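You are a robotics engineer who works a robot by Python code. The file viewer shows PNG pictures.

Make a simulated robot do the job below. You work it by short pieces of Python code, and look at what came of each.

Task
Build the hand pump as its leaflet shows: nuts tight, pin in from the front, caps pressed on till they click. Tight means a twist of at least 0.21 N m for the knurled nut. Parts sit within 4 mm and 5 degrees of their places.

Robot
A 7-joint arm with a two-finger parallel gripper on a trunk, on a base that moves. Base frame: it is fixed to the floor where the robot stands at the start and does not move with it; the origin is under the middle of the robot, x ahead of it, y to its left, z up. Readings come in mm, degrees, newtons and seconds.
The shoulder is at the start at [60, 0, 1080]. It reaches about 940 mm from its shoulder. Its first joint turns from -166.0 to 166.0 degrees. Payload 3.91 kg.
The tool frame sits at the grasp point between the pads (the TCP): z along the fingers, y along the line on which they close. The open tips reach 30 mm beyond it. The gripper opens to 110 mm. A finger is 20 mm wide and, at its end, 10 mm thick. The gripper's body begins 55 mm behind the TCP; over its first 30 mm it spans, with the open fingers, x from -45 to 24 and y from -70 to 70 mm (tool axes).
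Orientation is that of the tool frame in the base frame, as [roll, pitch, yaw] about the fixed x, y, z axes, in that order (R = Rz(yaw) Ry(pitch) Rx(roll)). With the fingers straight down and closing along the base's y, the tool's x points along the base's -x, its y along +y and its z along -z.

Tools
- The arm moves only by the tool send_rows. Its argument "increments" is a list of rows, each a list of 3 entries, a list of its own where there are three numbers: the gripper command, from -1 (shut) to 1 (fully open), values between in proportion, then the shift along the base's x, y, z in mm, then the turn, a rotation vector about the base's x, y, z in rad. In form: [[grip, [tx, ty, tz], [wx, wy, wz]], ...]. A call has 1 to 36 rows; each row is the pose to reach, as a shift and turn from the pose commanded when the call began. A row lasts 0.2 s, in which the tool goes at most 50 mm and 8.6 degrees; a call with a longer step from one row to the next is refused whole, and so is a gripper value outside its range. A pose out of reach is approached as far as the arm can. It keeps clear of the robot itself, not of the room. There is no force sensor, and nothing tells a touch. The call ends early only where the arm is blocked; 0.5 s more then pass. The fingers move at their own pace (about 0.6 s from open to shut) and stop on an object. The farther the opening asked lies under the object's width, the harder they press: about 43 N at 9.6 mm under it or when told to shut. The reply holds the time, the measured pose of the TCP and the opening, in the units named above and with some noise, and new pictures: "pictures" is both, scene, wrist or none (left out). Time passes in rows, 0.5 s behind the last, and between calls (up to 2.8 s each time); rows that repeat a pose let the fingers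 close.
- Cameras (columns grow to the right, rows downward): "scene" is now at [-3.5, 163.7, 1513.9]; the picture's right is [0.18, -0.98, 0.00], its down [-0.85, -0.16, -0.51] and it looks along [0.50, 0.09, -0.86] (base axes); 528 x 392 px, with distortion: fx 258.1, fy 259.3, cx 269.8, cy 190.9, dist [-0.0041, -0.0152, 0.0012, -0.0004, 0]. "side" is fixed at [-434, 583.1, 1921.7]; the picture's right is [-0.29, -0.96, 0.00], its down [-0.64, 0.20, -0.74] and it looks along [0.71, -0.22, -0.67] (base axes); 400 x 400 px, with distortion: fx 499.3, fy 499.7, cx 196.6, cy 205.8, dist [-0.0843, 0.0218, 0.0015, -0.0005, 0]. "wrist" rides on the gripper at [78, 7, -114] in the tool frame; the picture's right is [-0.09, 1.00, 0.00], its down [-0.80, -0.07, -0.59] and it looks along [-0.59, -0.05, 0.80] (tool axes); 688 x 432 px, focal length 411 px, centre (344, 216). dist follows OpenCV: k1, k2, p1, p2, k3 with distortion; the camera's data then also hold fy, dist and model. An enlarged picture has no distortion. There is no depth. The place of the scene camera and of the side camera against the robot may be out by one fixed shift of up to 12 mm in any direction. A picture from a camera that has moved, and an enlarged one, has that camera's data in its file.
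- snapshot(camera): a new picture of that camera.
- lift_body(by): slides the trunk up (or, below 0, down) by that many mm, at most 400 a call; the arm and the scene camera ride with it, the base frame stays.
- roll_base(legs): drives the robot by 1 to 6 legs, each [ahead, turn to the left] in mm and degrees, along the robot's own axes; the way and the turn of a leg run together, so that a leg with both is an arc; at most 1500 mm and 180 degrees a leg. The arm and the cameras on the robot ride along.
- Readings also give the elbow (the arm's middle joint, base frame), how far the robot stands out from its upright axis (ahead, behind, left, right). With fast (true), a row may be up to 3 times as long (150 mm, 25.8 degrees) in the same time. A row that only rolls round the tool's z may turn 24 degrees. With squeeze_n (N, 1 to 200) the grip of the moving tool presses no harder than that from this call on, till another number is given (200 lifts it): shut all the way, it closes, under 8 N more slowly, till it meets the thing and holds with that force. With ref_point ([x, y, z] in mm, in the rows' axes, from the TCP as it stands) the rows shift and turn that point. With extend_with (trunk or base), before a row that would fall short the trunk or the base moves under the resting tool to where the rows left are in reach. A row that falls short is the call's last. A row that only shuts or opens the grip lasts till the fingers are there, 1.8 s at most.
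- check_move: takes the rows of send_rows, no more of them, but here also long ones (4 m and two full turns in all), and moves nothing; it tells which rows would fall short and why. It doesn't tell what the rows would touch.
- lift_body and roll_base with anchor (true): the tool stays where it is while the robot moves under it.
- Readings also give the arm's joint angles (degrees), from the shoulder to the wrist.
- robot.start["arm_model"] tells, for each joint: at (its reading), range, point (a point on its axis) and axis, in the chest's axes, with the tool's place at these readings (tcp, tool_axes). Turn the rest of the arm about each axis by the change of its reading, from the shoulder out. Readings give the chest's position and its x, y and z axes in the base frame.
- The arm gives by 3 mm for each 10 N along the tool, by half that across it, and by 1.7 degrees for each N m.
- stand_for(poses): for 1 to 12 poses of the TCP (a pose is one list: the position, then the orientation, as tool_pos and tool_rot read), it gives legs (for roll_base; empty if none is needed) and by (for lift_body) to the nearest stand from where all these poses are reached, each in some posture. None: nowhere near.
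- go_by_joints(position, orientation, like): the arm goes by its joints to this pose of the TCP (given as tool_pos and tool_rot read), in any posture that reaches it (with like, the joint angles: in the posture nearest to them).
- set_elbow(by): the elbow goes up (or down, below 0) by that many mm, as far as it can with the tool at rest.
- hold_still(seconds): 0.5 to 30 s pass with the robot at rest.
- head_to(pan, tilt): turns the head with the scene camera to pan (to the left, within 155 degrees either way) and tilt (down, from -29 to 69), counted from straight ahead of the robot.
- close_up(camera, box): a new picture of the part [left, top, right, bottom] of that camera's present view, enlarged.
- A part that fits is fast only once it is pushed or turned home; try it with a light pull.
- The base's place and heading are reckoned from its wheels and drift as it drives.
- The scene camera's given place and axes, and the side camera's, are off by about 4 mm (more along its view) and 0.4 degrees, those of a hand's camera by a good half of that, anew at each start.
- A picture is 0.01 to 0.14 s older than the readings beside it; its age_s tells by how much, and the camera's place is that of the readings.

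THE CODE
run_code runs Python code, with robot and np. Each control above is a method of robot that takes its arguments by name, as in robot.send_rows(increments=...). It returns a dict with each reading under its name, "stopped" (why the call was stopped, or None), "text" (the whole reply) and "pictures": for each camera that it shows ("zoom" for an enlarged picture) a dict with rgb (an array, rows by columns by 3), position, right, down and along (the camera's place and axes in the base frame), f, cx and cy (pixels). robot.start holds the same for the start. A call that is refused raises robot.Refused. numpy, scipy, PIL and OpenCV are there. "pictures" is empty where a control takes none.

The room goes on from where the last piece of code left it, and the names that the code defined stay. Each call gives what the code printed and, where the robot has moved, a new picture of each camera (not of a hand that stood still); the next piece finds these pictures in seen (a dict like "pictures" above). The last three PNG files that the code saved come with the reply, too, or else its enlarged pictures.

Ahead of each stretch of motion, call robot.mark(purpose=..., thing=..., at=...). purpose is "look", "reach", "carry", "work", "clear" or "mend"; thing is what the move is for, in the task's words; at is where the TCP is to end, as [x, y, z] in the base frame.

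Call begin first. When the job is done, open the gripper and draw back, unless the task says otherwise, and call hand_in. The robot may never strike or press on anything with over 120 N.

Request:
begin()

```text
The code runs in /workdir/runs/start0.
t: 0.0
tool_pos: [345.1, -233.0, 1140.4]
tool_rot: [-179.9, 0.0, -179.9]
gripper_width: 110.1
joint angles: [-5.0, -0.7, -43.9, 115.7, -0.6, 64.8, -38.7]
elbow: [85.7, -23.1, 1459.0]
trunk travel left (down, up): [-525.0, 85.0]
robot x, y, heading: [-1.8, 0.8, -0.2]
stands out: [400.0, 250.0, 258.0, 303.0]
chest position: [0.4, 1.6, 1079.6]
chest axes: [[1.0, 0.0, 0.0], [0.0, 1.0, 0.0], [0.0, 0.0, 1.0]]
head pan, tilt: [10.6, 59.3]
at 0 s; pictures: scene, wrist, side
```

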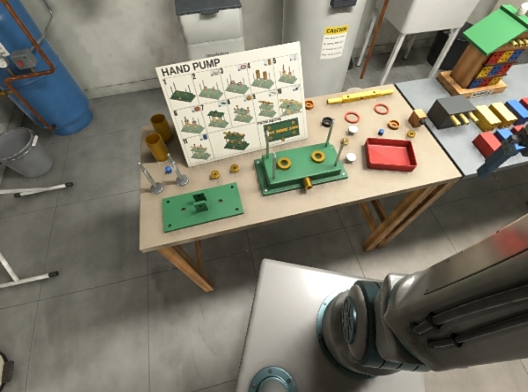

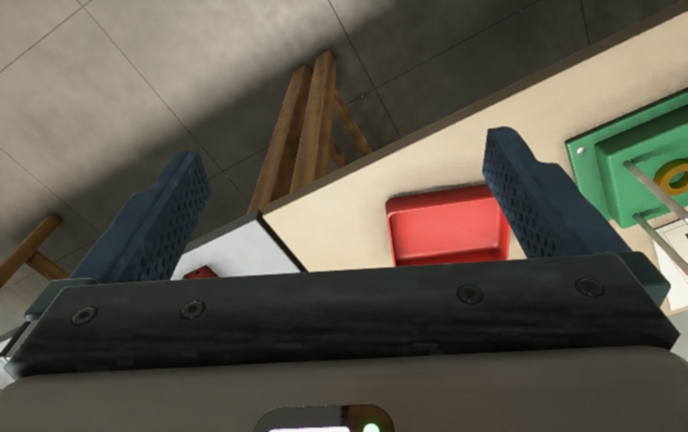

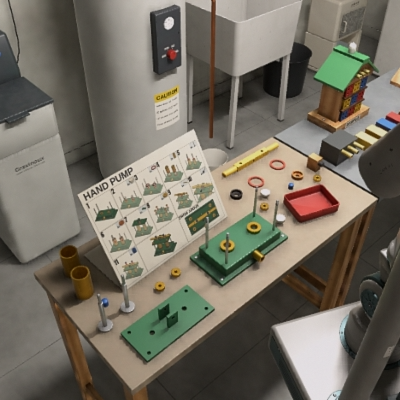

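```python
from PIL import Image
import cv2, json
print(robot.start.keys())
print(robot.start['arm_model'])
print(robot.start['text'])
for k,v in robot.start['pictures'].items():
    print(k,{a:b for a,b in v.items() if a!='rgb'})
r=robot.close_up(camera='scene',box=[150,35,320,175])
z=r['pictures']['zoom']
print({a:b for a,b in z.items() if a!='rgb'}, z['rgb'].shape)
print(r['text'])
```

```text
dict_keys(['stopped', 'text', 't', 'tool_pos', 'tool_rot', 'gripper_width', 'joint angles', 'elbow', 'trunk travel left (down, up)', 'robot x, y, heading', 'stands out', 'chest position', 'chest axes', 'head pan, tilt', 'pictures', 'arm_model'])
{'at': [-4.96, -0.71, -43.95, 115.68, -0.56, 64.81, -38.71], 'range': [[-164.0, 164.0], [-84.0, 118.0], [-147.0, 147.0], [2.0, 147.0], [-164.0, 164.0], [-115.0, 115.0], [-172.0, 172.0]], 'point': [[60.0, 0.0, -159.9], [60.0, 0.0, 0.1], [58.6, -0.1, 114.1], [84.7, -24.2, 380.4], [176.0, -98.0, 367.0], [344.0, -232.8, 265.8], [344.0, -232.9, 195.8]], 'axis': [[0.0, 0.0, -1.0], [-0.0865, 0.9962, 0.0], [-0.0123, -0.0011, 0.9999], [0.6291, 0.7773, 0.0086], [0.7059, -0.5665, -0.4252], [0.6258, 0.78, -0.0003], [0.0001, -0.0005, -1.0]], 'slides': [False, False, False, False, False, False, False], 'tcp': [344.1, -232.9, 60.8], 'tool_axes': [[-1.0, 0.0006, -0.0001], [0.0006, 1.0, -0.0005], [0.0001, -0.0005, -1.0]]}
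t: 0.0
tool_pos: [345.1, -233.0, 1140.4]
tool_rot: [-179.9, 0.0, -179.9]
gripper_width: 110.1
joint angles: [-5.0, -0.7, -43.9, 115.7, -0.6, 64.8, -38.7]
elbow: [85.7, -23.1, 1459.0]
trunk travel left (down, up): [-525.0, 85.0]
robot x, y, heading: [-1.8, 0.8, -0.2]
stands out: [400.0, 250.0, 258.0, 303.0]
chest position: [0.4, 1.6, 1079.6]
chest axes: [[1.0, 0.0, 0.0], [0.0, 1.0, 0.0], [0.0, 0.0, 1.0]]
head pan, tilt: [10.6, 59.3]
scene {'position': array([  -3.5,  163.7, 1513.9]), 'right': array([ 0.184 , -0.9829,  0.    ]), 'down': array([-0.8452, -0.1582, -0.5106]), 'along': array([ 0.5018,  0.0939, -0.8598]), 'f': 258.1, 'cx': 269.8, 'cy': 190.9, 'fy': 259.3, 'dist': array([-0.0041, -0.0152,  0.0012, -0.0004,  0.    ]), 'model': 'radial', 'age_s': 0.046}
wrist {'position': array([ 266. , -227. , 1254.8]), 'right': array([ 0.0876,  0.9962, -0.0011]), 'down': array([ 0.8006, -0.0697,  0.5952]), 'along': array([ 0.5928, -0.053 , -0.8036]), 'f': 411.2, 'cx': 344.0, 'cy': 216.0, 'age_s': 0.023}
side {'position': array([-434. ,  583.1, 1921.7]), 'right': array([-0.2948, -0.9556,  0.    ]), 'down': array([-0.6442,  0.1987, -0.7386]), 'along': array([ 0.7058, -0.2177, -0.6741]), 'f': 499.3, 'cx': 196.6, 'cy': 205.8, 'fy': 499.7, 'dist': array([-0.0843,  0.0218,  0.0015, -0.0005,  0.    ]), 'model': 'radial', 'age_s': 0.015}
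{'position': array([  -3.5,  163.7, 1513.9]), 'right': array([ 0.184 , -0.9829,  0.    ]), 'down': array([-0.8452, -0.1582, -0.5106]), 'along': array([ 0.5018,  0.0939, -0.8598]), 'f': 719.9, 'cx': 361.9, 'cy': 437.0, 'age_s': 0.046} (393, 528, 3)
2.79 times; it has an f, cx and cy of its own
at 0 s; pictures: 002_zoom.png
```

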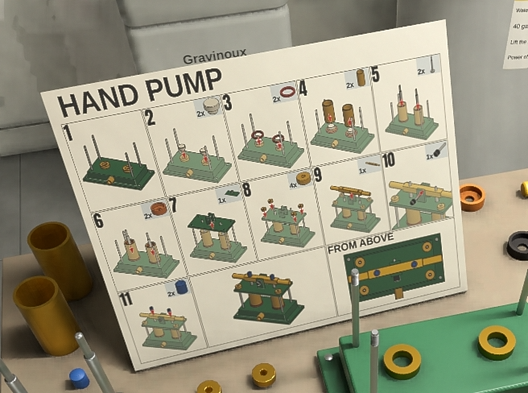

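```python
def zoom(cam,box,name=None,scale=2):
    r=robot.close_up(camera=cam,box=[int(b) for b in box])
    z=r['pictures']['zoom']
    if name:
        im=Image.fromarray(z['rgb'])
        im=im.resize((im.width*scale,im.height*scale),Image.LANCZOS)
        im.save(name)
    return z
z1=zoom('scene',[160,65,240,125],'a.png')
z2=zoom('scene',[228,48,308,108],'b.png')
z3=zoom('scene',[168,98,248,158],'c.png')
print(z1['rgb'].shape,z1['f'])
```

```text
(393, 528, 3) 1678.3
at 0 s; pictures: a.png, b.png, c.png
```

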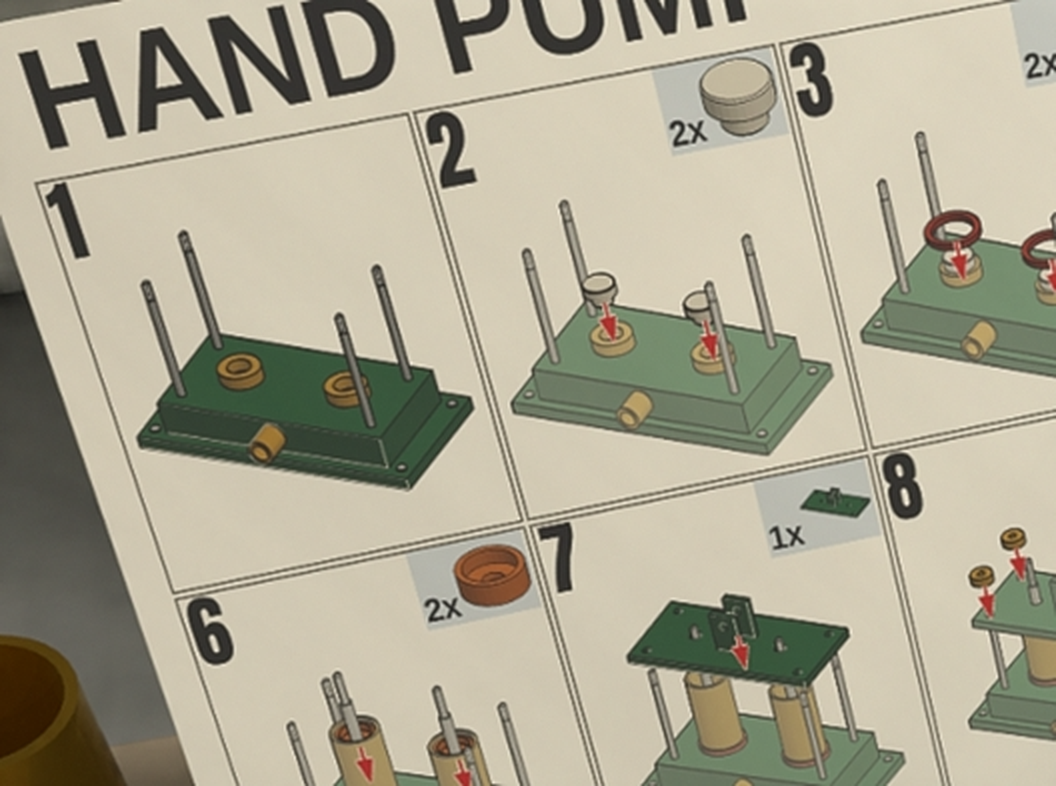

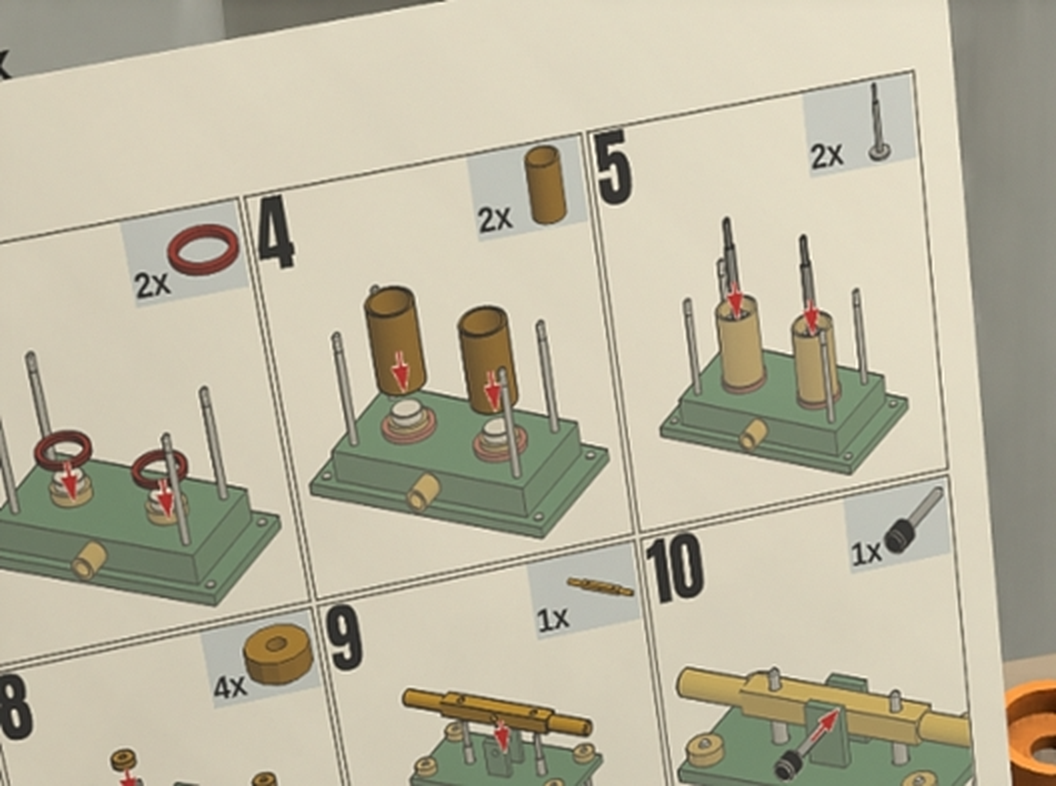

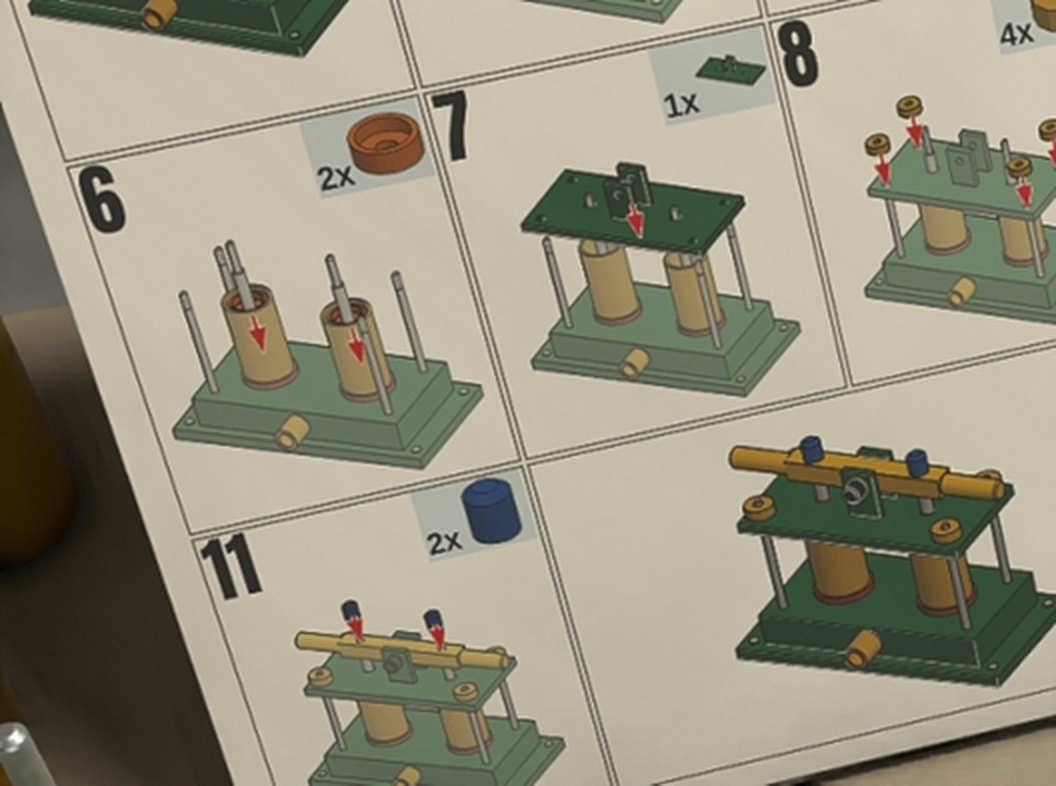

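```python
z1=zoom('scene',[235,85,315,145],'a.png')
z2=zoom('scene',[300,80,400,155],'b.png')
z3=zoom('scene',[340,90,440,175],'c.png')
```

```text
at 0 s; pictures: a.png, b.png, c.png
```

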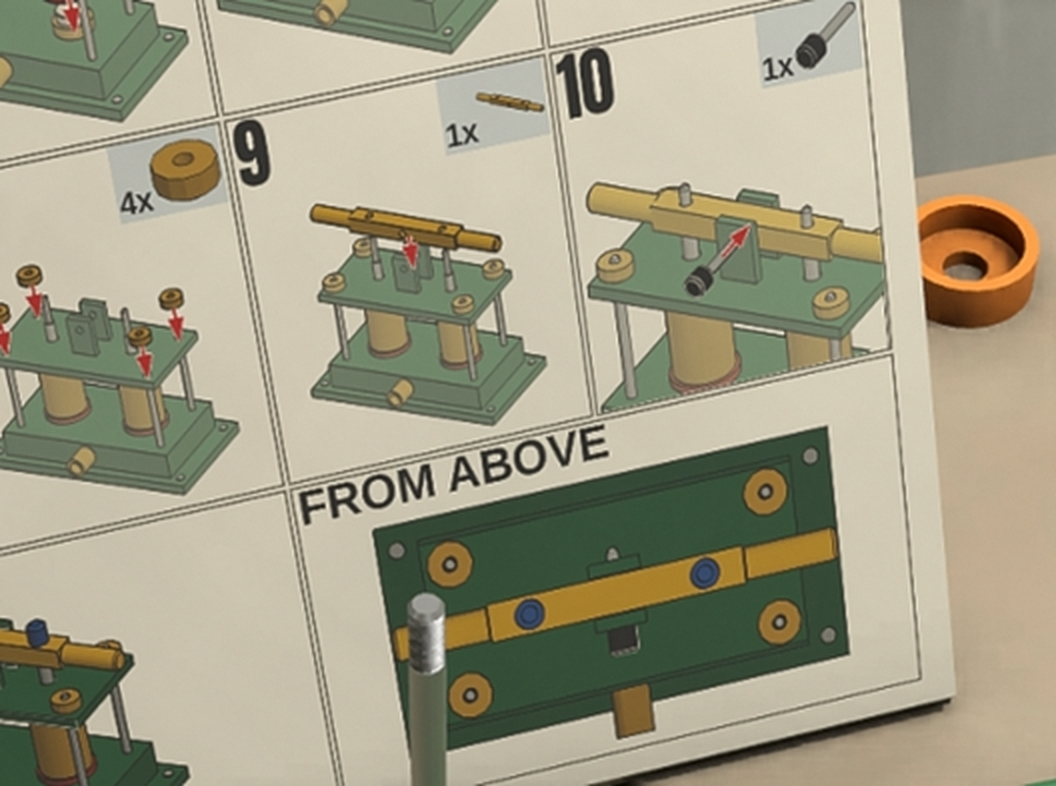

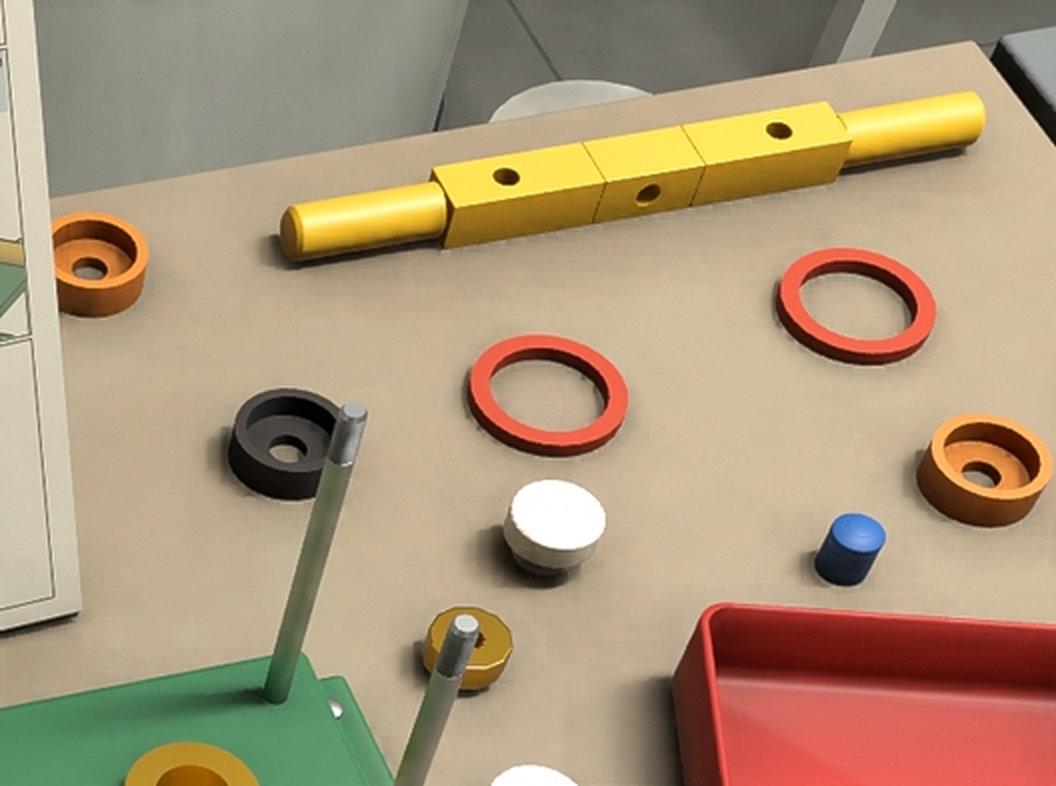

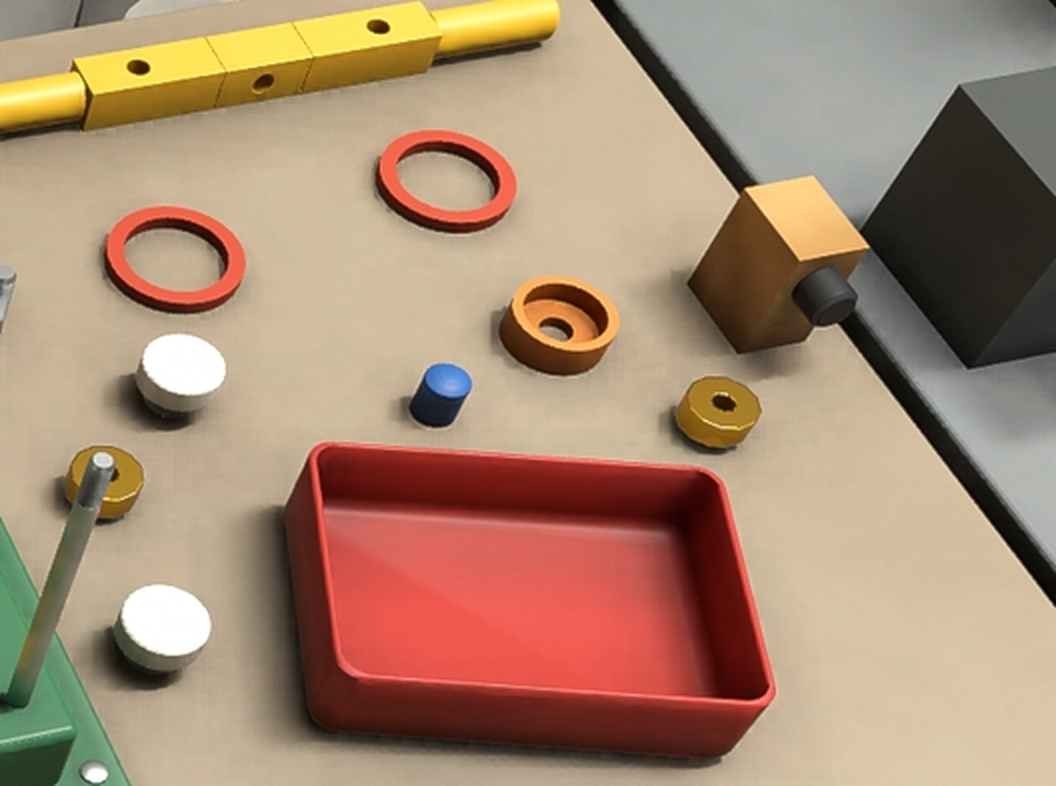

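```python
z1=zoom('scene',[125,105,225,200],'a.png')
z2=zoom('scene',[150,155,255,240],'b.png')
z3=zoom('scene',[245,115,365,205],'c.png')
```

```text
at 0 s; pictures: a.png, b.png, c.png
```

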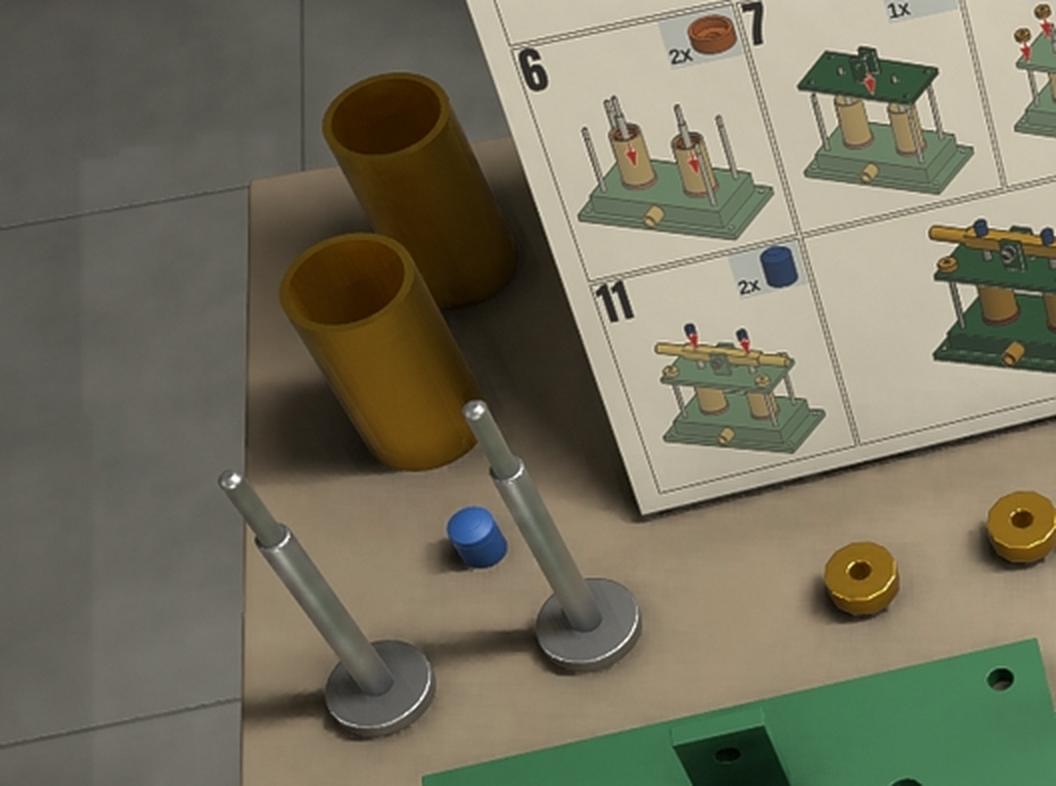

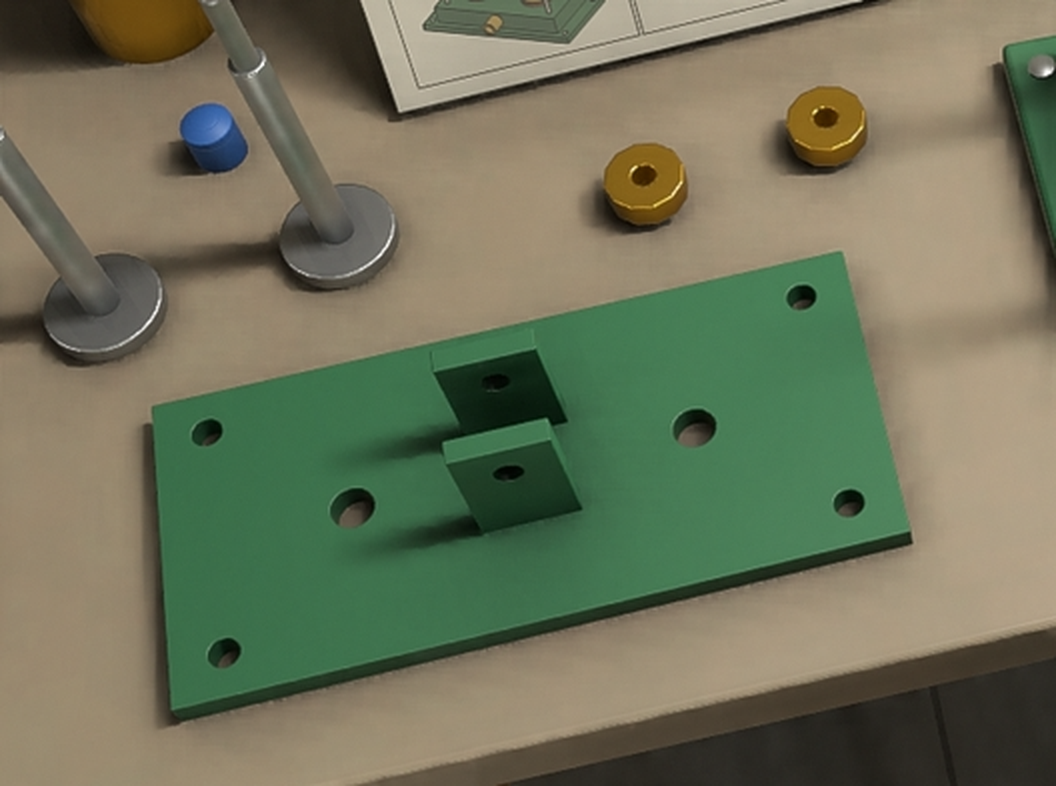

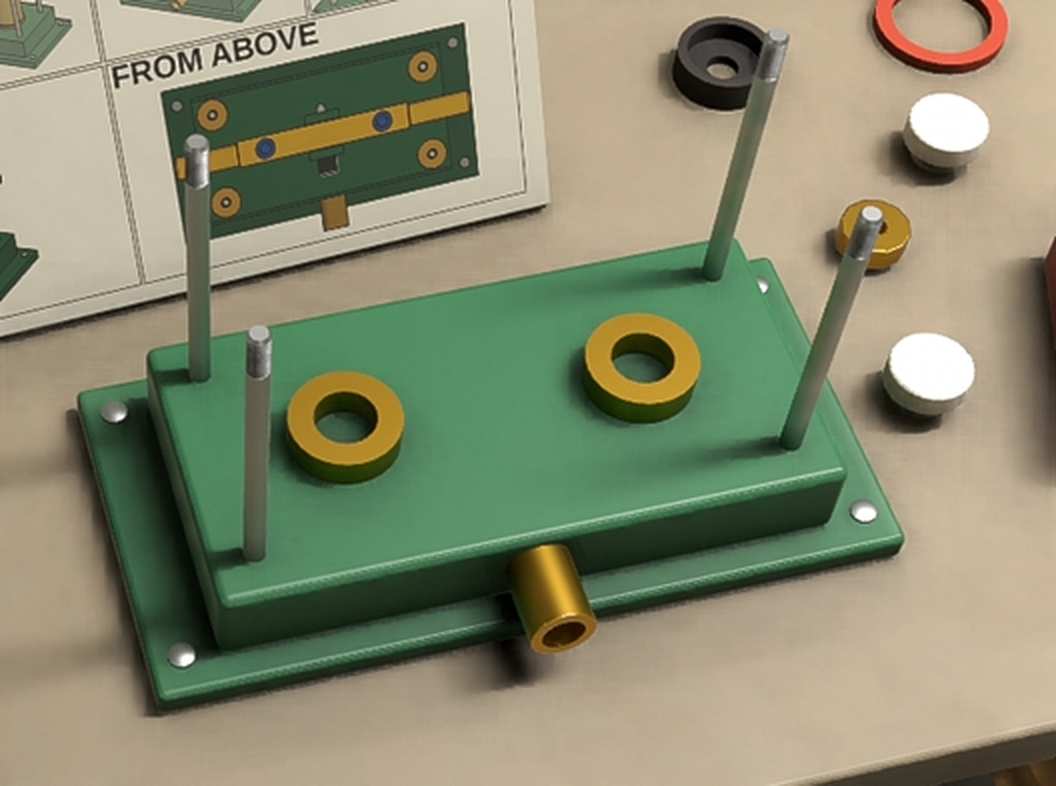

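```python
z1=zoom('side',[50,235,180,365],'a.png')
z2=zoom('side',[180,175,300,295],'b.png')
z3=zoom('side',[215,125,345,255],'c.png')
print(z1['rgb'].shape)
```

```text
(400, 400, 3)
at 0 s; pictures: a.png, b.png, c.png
```

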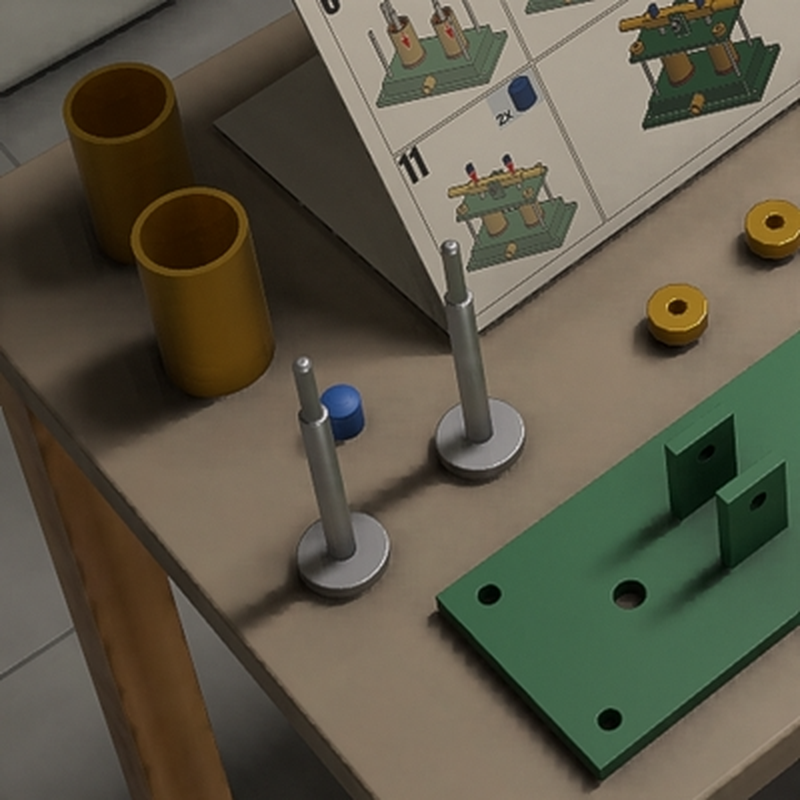

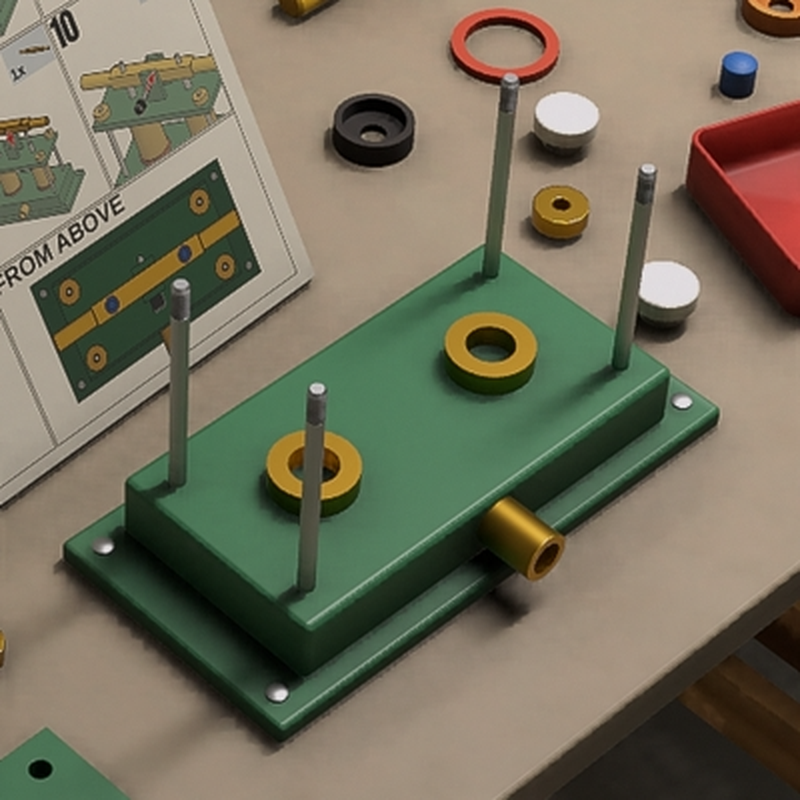

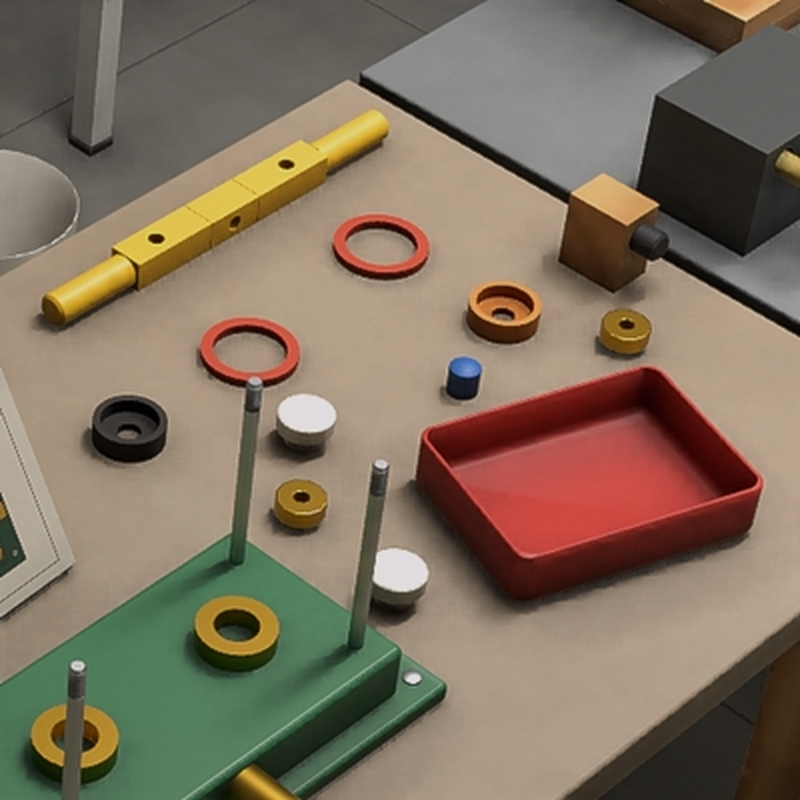

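```python
from scipy.spatial.transform import Rotation as Rot
from scipy.optimize import least_squares
np.set_printoptions(precision=2,suppress=True,linewidth=160)
ZC={}
def zc(cam,box):
    k=(cam,tuple(box))
    if k not in ZC: ZC[k]=zoom(cam,box)
    return ZC[k]
def ray(p,u,v,s=1):
    u=(u+0.5)/s-0.5; v=(v+0.5)/s-0.5
    d=np.array(p['along'])+np.array(p['right'])*(u-p['cx'])/p['f']+np.array(p['down'])*(v-p['cy'])/p.get('fy',p['f'])
    return np.array(p['position'],float),d/np.linalg.norm(d)
def tri(rays):
    A=np.zeros((3,3));b=np.zeros(3)
    for o,d in rays:
        M=np.eye(3)-np.outer(d,d);A+=M;b+=M@o
    x=np.linalg.solve(A,b)
    return x,[np.linalg.norm(np.cross(x-o,d)) for o,d in rays]
def onz(r,z):
    o,d=r; return o+d*(z-o[2])/d[2]
S1=('scene',[245,115,365,205]);S2=('scene',[150,155,255,240]);S3=('scene',[125,105,225,200]);S4=('scene',[300,80,400,155]);S5=('scene',[340,90,440,175])
D1=('side',[50,235,180,365]);D2=('side',[180,175,300,295]);D3=('side',[215,125,345,255])
pts={
'studBL':[(S1,196,143),(D2,180,286)],
'studFL':[(S1,259,333),(D2,317,389)],
'studBR':[(S1,777,37),(D2,511,79)],
'studFR':[(S1,871,214),(D2,648,169)],
'seatL':[(S1,345,417),(D2,314,465)],
'seatR':[(S1,642,358),(D2,490,344)],
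'rivFL':[(S1,181,655),(D2,277,692)],
'rivBL':[(S1,114,411),(D2,104,546)],
'rivFR':[(S1,863,511),(D2,682,401)],
'valve1':[(S1,929,368),(D2,666,286)],
'valve2':[(S1,947,122),(D2,567,115)],
'ring1':[(S4,548,390),(D3,250,348)],
'ring2':[(S4,857,301),(D3,381,243)],
'cup2':[(S5,566,312),(D3,505,303)],
'cap2':[(S5,447,380),(D3,464,368)],
'nut4':[(S5,723,402),(D3,627,324)],
'levL':[(S4,506,176),(D3,156,238)],
'levR':[(S4,779,130),(D3,286,163)],
'levM':[(S4,648,194),(D3,235,221)],
'pist1':[(S3,231,480),(D1,303,363)],
'pist2':[(S3,475,409),(D1,450,246)],
'bar1':[(S3,348,279),(D1,190,231)],
'bar2':[(S3,386,113),(D1,120,100)],
'nut1':[(S3,859,570),(D1,678,307)],
'nut2':[(S3,1022,518),(D1,775,221)],
'cap1':[(S3,472,526),(D1,341,398)],
'plBL':[(S2,206,432),(D1,489,594)],
'plFL':[(S2,224,652),(D1,609,719)],
'plL':[(S2,352,507),(D1,630,594)],
'plcFL':[(S2,171,711),(D1,599,769)],
'blockT':[(S5,807,177),(D3,605,174)],
'blockB':[(S5,738,352),(D3,612,290)],
'pin':[(S5,833,307),(D3,657,246)],
'leafBL':[(S3,641,515),(D1,455,345)],
}
P0={}
for k,v in pts.items():
    x,e=tri([ray(zc(*c),u,w,2) for c,u,w in v]); P0[k]=x
    print(k,x,np.round(e,1))
```

```text
studBL [499.11 265.34 977.38] [0.2 0.2]
studFL [425.74 231.82 978.28] [0.2 0.2]
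studBR [580.83  85.16 977.83] [0.4 0.4]
studFR [508.54  51.57 977.59] [0.3 0.3]
seatL [479.82 208.88 871.49] [0.4 0.4]
seatR [526.63 107.84 870.84] [0.8 0.8]
rivFL [397.89 252.73 828.98] [0.7 0.7]
rivBL [498.89 298.3  828.29] [0.3 0.3]
rivFR [505.81  17.6  827.43] [0.7 0.7]
valve1 [571.35  -2.84 834.89] [0.7 0.7]
valve2 [701.54  -7.11 833.85] [0.3 0.3]
ring1 [780.74  -7.41 817.76] [1.2 1.2]
ring2 [ 852.54 -120.65  814.6 ] [1.1 1.1]
cup2 [ 772.77 -162.41  820.79] [0.6 0.6]
cap2 [ 722.45 -112.5   824.28] [0.7 0.7]
nut4 [ 730.9  -218.46  824.  ] [0.8 0.8]
levL [877.14  14.05 831.01] [0.9 0.9]
levR [925.52 -88.62 829.22] [1.1 1.1]
levM [889.83 -41.73 821.35] [1.3 1.3]
pist1 [346.77 590.95 951.56] [0.7 0.7]
pist2 [389.61 523.74 950.92] [0.4 0.4]
bar1 [475.16 627.55 900.03] [0. 0.]
bar2 [560.17 647.94 901.49] [0.4 0.4]
nut1 [426.03 423.9  830.35] [0.5 0.5]
nut2 [462.24 368.13 829.86] [0.6 0.6]
cap1 [417.69 578.72 832.72] [1.3 1.3]
plBL [304.65 535.99 826.34] [0.6 0.6]
plFL [232.62 501.1  825.98] [0.6 0.6]
plL [287.29 479.45 826.43] [0.5 0.5]
plcFL [211.54 509.87 826.  ] [1. 1.]
blockT [ 809.76 -236.31  870.43] [1. 1.]
blockB [ 779.01 -236.63  807.22] [1.4 1.4]
pin [ 774.21 -257.2   839.47] [0.8 0.8]
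leafBL [445.8  524.16 815.39] [1.1 1.1]
at 0 s; pictures: 020_zoom.png, 021_zoom.png, 022_zoom.png
```

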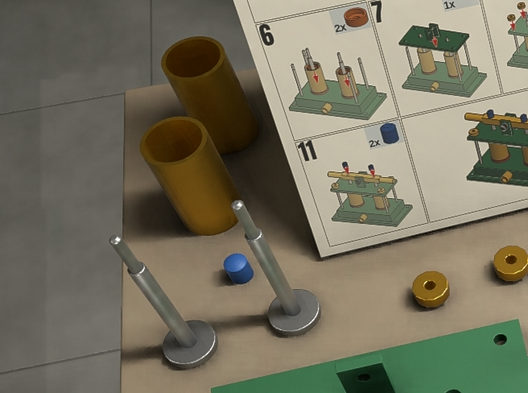

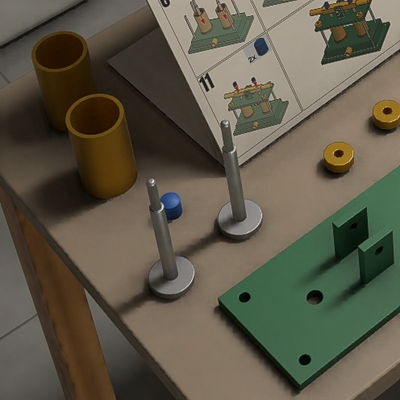

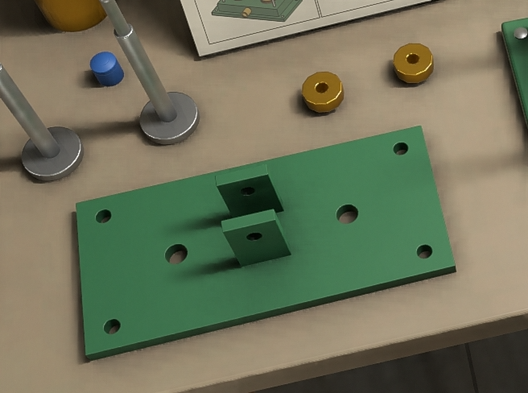

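```python
z1=zoom('scene',[120,150,480,392],'a.png')
z2=zoom('side',[150,150,400,400],'b.png')
z3=zoom('side',[20,110,260,350],'c.png')
```

```text
at 0 s; pictures: a.png, b.png, c.png
```

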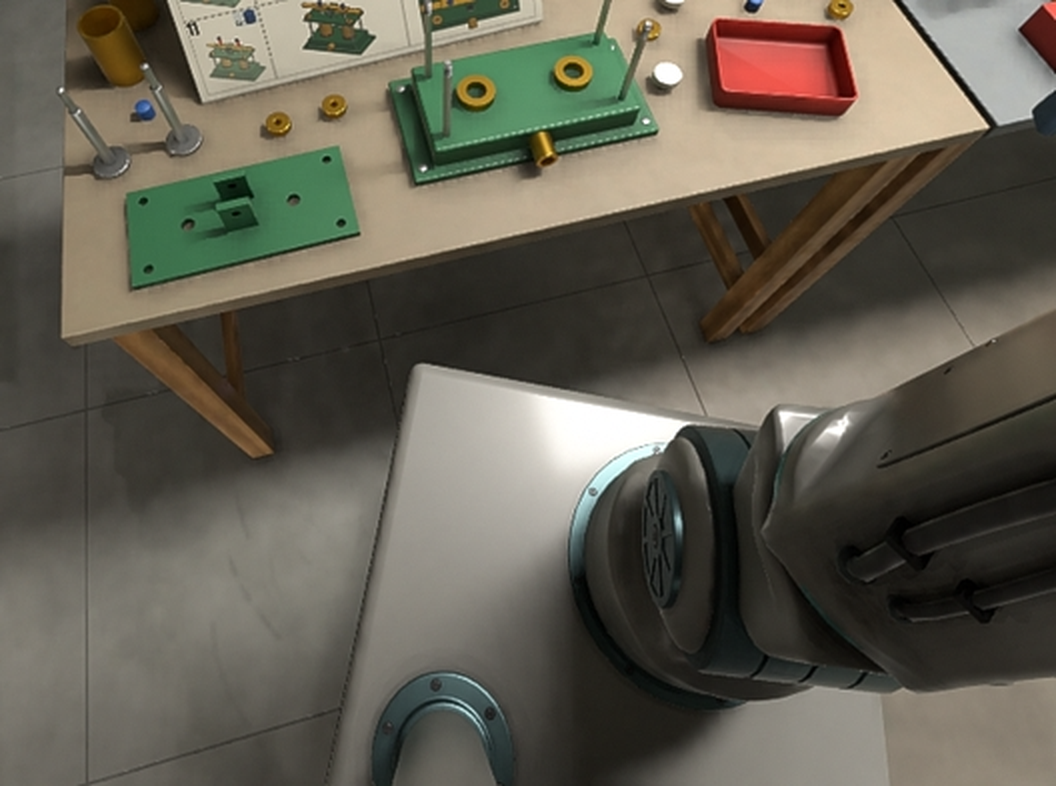

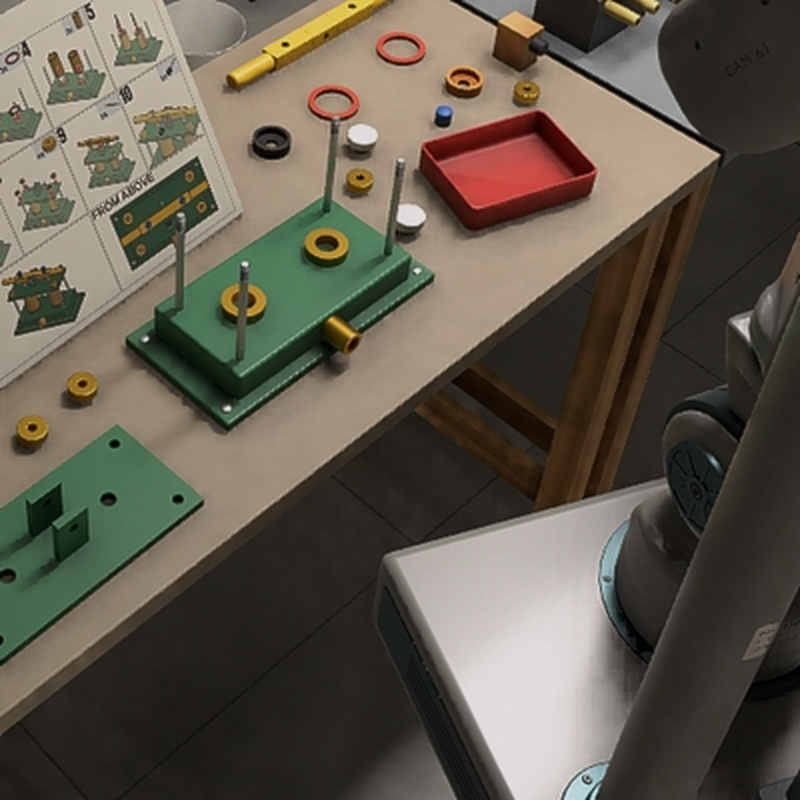

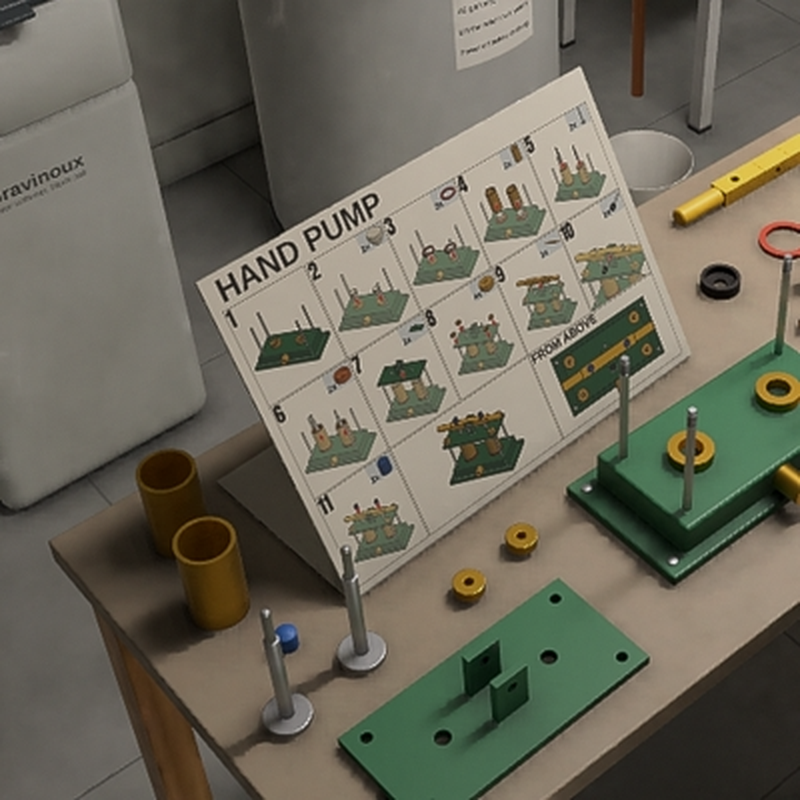

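```python
S6=('scene',[120,150,480,392]);D4=('side',[150,150,400,400]);D5=('side',[20,110,260,350]);S7=('scene',[150,35,320,175])
pts2={'plat':[(S6,418,366),(D4,386,555)],
'tabFR':[(S6,990,127),(D4,719,153)],
'tabBL':[(S3,250,181),(D5,50,543)],
'tabBR':[(S4,976,41),(D3,350,81)],
'leafTL':[(S7,82,183),(D5,197,282)],
'leafTR':[(S7,891,39),(D5,581,67)],
'leafBR':[(S1,549,205),(D2,313,284)],
}
for k,v in pts2.items():
    x,e=tri([ray(zc(*c),u,w,2) for c,u,w in v]); P0[k]=x
    print(k,x,np.round(e,1))
P0['tabFL']=onz(ray(zc(*S6),62,336,2),817)
P0['cup1']=onz(ray(zc(*S4),93,246,2),826)
P0['nut3']=onz(ray(zc(*S4),468,639,2),826)
P0['black']=onz(ray(zc(*S4),288,427,2),826)
print('plat edge',onz(ray(zc(*S6),740,420,2),P0['plat'][2]),onz(ray(zc(*S6),335,780,2),P0['plat'][2]))
th=np.radians(24.5);U=np.array([np.cos(th),np.sin(th),0]);V=np.array([-np.sin(th),np.cos(th),0])
for k,x in P0.items(): print(k,x,'u,v',round(x@U),round(x@V))
```

```text
plat [162.56 209.42 913.92] [1.1 1.1]
tabFR [ 568.36 -360.07  828.75] [2.2 2.2]
tabBL [589.62 760.52 812.9 ] [0. 0.]
tabBR [1023.2  -175.66  807.99] [0.4 0.4]
leafTL [ 577.44  591.74 1081.49] [0. 0.]
leafTR [ 775.67  218.91 1080.92] [0.2 0.2]
leafBR [646.47 147.32 811.44] [0.5 0.5]
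plat edge [166.39 -48.8  913.92] [-106.96  208.93  913.92]
studBL [499.11 265.34 977.38] u,v 564 34
studFL [425.74 231.82 978.28] u,v 484 34
studBR [580.83  85.16 977.83] u,v 564 -163
studFR [508.54  51.57 977.59] u,v 484 -164
seatL [479.82 208.88 871.49] u,v 523 -9
seatR [526.63 107.84 870.84] u,v 524 -120
rivFL [397.89 252.73 828.98] u,v 467 65
rivBL [498.89 298.3  828.29] u,v 578 65
rivFR [505.81  17.6  827.43] u,v 468 -194
valve1 [571.35  -2.84 834.89] u,v 519 -240
valve2 [701.54  -7.11 833.85] u,v 635 -297
ring1 [780.74  -7.41 817.76] u,v 707 -331
ring2 [ 852.54 -120.65  814.6 ] u,v 726 -463
cup2 [ 772.77 -162.41  820.79] u,v 636 -468
cap2 [ 722.45 -112.5   824.28] u,v 611 -402
nut4 [ 730.9  -218.46  824.  ] u,v 574 -502
levL [877.14  14.05 831.01] u,v 804 -351
levR [925.52 -88.62 829.22] u,v 805 -464
levM [889.83 -41.73 821.35] u,v 792 -407
pist1 [346.77 590.95 951.56] u,v 561 394
pist2 [389.61 523.74 950.92] u,v 572 315
bar1 [475.16 627.55 900.03] u,v 693 374
bar2 [560.17 647.94 901.49] u,v 778 357
nut1 [426.03 423.9  830.35] u,v 563 209
nut2 [462.24 368.13 829.86] u,v 573 143
cap1 [417.69 578.72 832.72] u,v 620 353
plBL [304.65 535.99 826.34] u,v 499 361
plFL [232.62 501.1  825.98] u,v 419 360
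plL [287.29 479.45 826.43] u,v 460 317
plcFL [211.54 509.87 826.  ] u,v 404 376
blockT [ 809.76 -236.31  870.43] u,v 639 -551
blockB [ 779.01 -236.63  807.22] u,v 611 -538
pin [ 774.21 -257.2   839.47] u,v 598 -555
leafBL [445.8  524.16 815.39] u,v 623 292
plat [162.56 209.42 913.92] u,v 235 123
tabFR [ 568.36 -360.07  828.75] u,v 368 -563
tabBL [589.62 760.52 812.9 ] u,v 852 448
tabBR [1023.2  -175.66  807.99] u,v 858 -584
leafTL [ 577.44  591.74 1081.49] u,v 771 299
leafTR [ 775.67  218.91 1080.92] u,v 797 -122
leafBR [646.47 147.32 811.44] u,v 649 -134
tabFL [153.5  561.01 817.  ] u,v 372 447
cup1 [814.63 163.31 826.  ] u,v 809 -189
nut3 [645.97  18.57 826.  ] u,v 596 -251
black [734.07  85.15 826.  ] u,v 703 -227
at 0 s; pictures: 027_zoom.png, 028_zoom.png, 029_zoom.png
```

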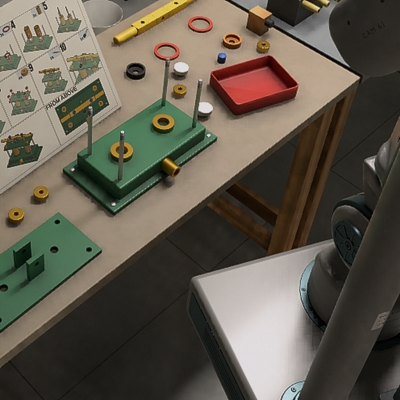

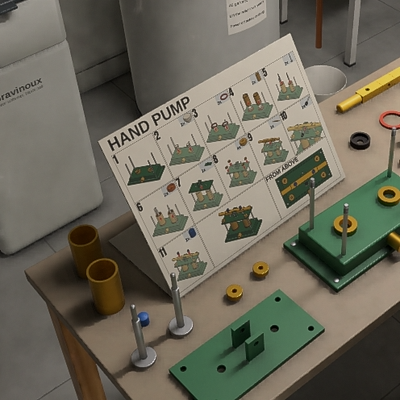

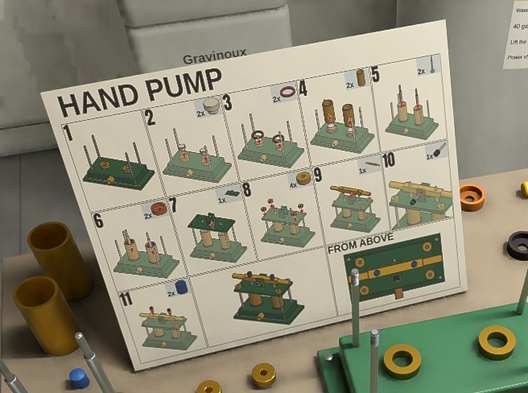

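```python
import pickle,time
from scipy import ndimage as ndi
def tiny(): Image.new('RGB',(8,8)).save('t.png')
def axes(p): return np.array([p['right'],p['down'],p['along']],float)
def proj_raw(p,X):
    X=np.atleast_2d(X).astype(float); c=(X-p['position'])@axes(p).T
    x=c[:,0]/c[:,2];y=c[:,1]/c[:,2]
    if 'dist' in p:
        k1,k2,p1,p2,k3=p['dist'];r2=x*x+y*y;q=1+k1*r2+k2*r2**2+k3*r2**3
        x,y=x*q+2*p1*x*y+p2*(r2+2*x*x),y*q+p1*(r2+2*y*y)+2*p2*x*y
    return np.stack([p['cx']+p['f']*x,p['cy']+p.get('fy',p['f'])*y],1)
SZ={'scene':(528,392),'side':(400,400),'wrist':(688,432)}
def snap(cam):
    r=robot.snapshot(camera=cam); p=r['pictures'][cam]; p['cam']=cam
    return p,r
def zoom_at(cam,X,mag=6,base=None):
    if base is None: base=snap(cam)[0]
    u,v=proj_raw(base,X)[0];W,H=SZ[cam];w=W/mag;h=H/mag
    l=int(round(np.clip(u-w/2,0,W-w)));t=int(round(np.clip(v-h/2,0,H-h)))
    r=robot.close_up(camera=cam,box=[l,t,min(W,l+int(round(w))),min(H,t+int(round(h)))])
    z=r['pictures']['zoom'];z['cam']=cam
    z['tool_pos']=r.get('tool_pos');z['tool_rot']=r.get('tool_rot')
    return z
for i in range(4):
    p,r=snap('wrist'); print({k:v for k,v in r.items() if k not in('pictures',)}, p['position'],p['along'].tolist())
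bs=snap('scene')[0];bd=snap('side')[0]
names=['studBL','studFL','studBR','studFR','seatL','seatR','valve1','valve2','ring1','ring2','cup1','cup2','cap1','cap2','nut1','nut2','nut3','nut4','levL','levR','levM','pist1','pist2','bar1','bar2','plBL','plFL','plL','pin','rivFL','rivFR','rivBL']
P0['plR']=P0['plL']-V*111.3;P0['plBR']=P0['plBL']-V*198;P0['plFR']=P0['plFL']-V*198;P0['lug']=P0['plL']-V*55.6+[0,0,30]
P0['pb1']=P0['pist1']-[0,0,125];P0['pb2']=P0['pist2']-[0,0,125]
names+=['plR','plBR','plFR','lug','pb1','pb2']
REF0={n:zoom_at('scene',P0[n],6,bs) for n in names}
REFD={n:zoom_at('side',P0[n],6,bd) for n in names}
print(REF0['pin']['rgb'].shape,REF0['pin']['f'],REFD['pin']['f'])
def mosaic(ims,name,cols=3,scale=1):
    ims=[i['rgb'] if isinstance(i,dict) else i for i in ims]
    h=max(i.shape[0] for i in ims);w=max(i.shape[1] for i in ims);rows=(len(ims)+cols-1)//cols
    M=np.zeros((rows*h,min(cols,len(ims))*w,3),np.uint8)
    for k,i in enumerate(ims): M[k//cols*h:k//cols*h+i.shape[0],k%cols*w:k%cols*w+i.shape[1]]=i
    im=Image.fromarray(M)
    if scale!=1: im=im.resize((int(im.width*scale),int(im.height*scale)),Image.LANCZOS)
    im.save(name)
mosaic([REF0['pin'],REFD['pin'],REF0['lug'],REFD['lug']],'a.png',2,1.3)
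```

```text
{'stopped': None, 'text': 'taken', 'taken': ''} [ 266.  -227.  1254.8] [0.5928, -0.053, -0.8036]
{'stopped': None, 'text': 'taken', 'taken': ''} [ 266.  -227.  1254.8] [0.5928, -0.053, -0.8036]
{'stopped': None, 'text': 'taken', 'taken': ''} [ 266.  -227.  1254.8] [0.5928, -0.053, -0.8036]
{'stopped': None, 'text': 'taken', 'taken': ''} [ 266.  -227.  1254.8] [0.5928, -0.053, -0.8036]
(393, 528, 3) 1504.8 2911.9
at 0 s; pictures: a.png
```

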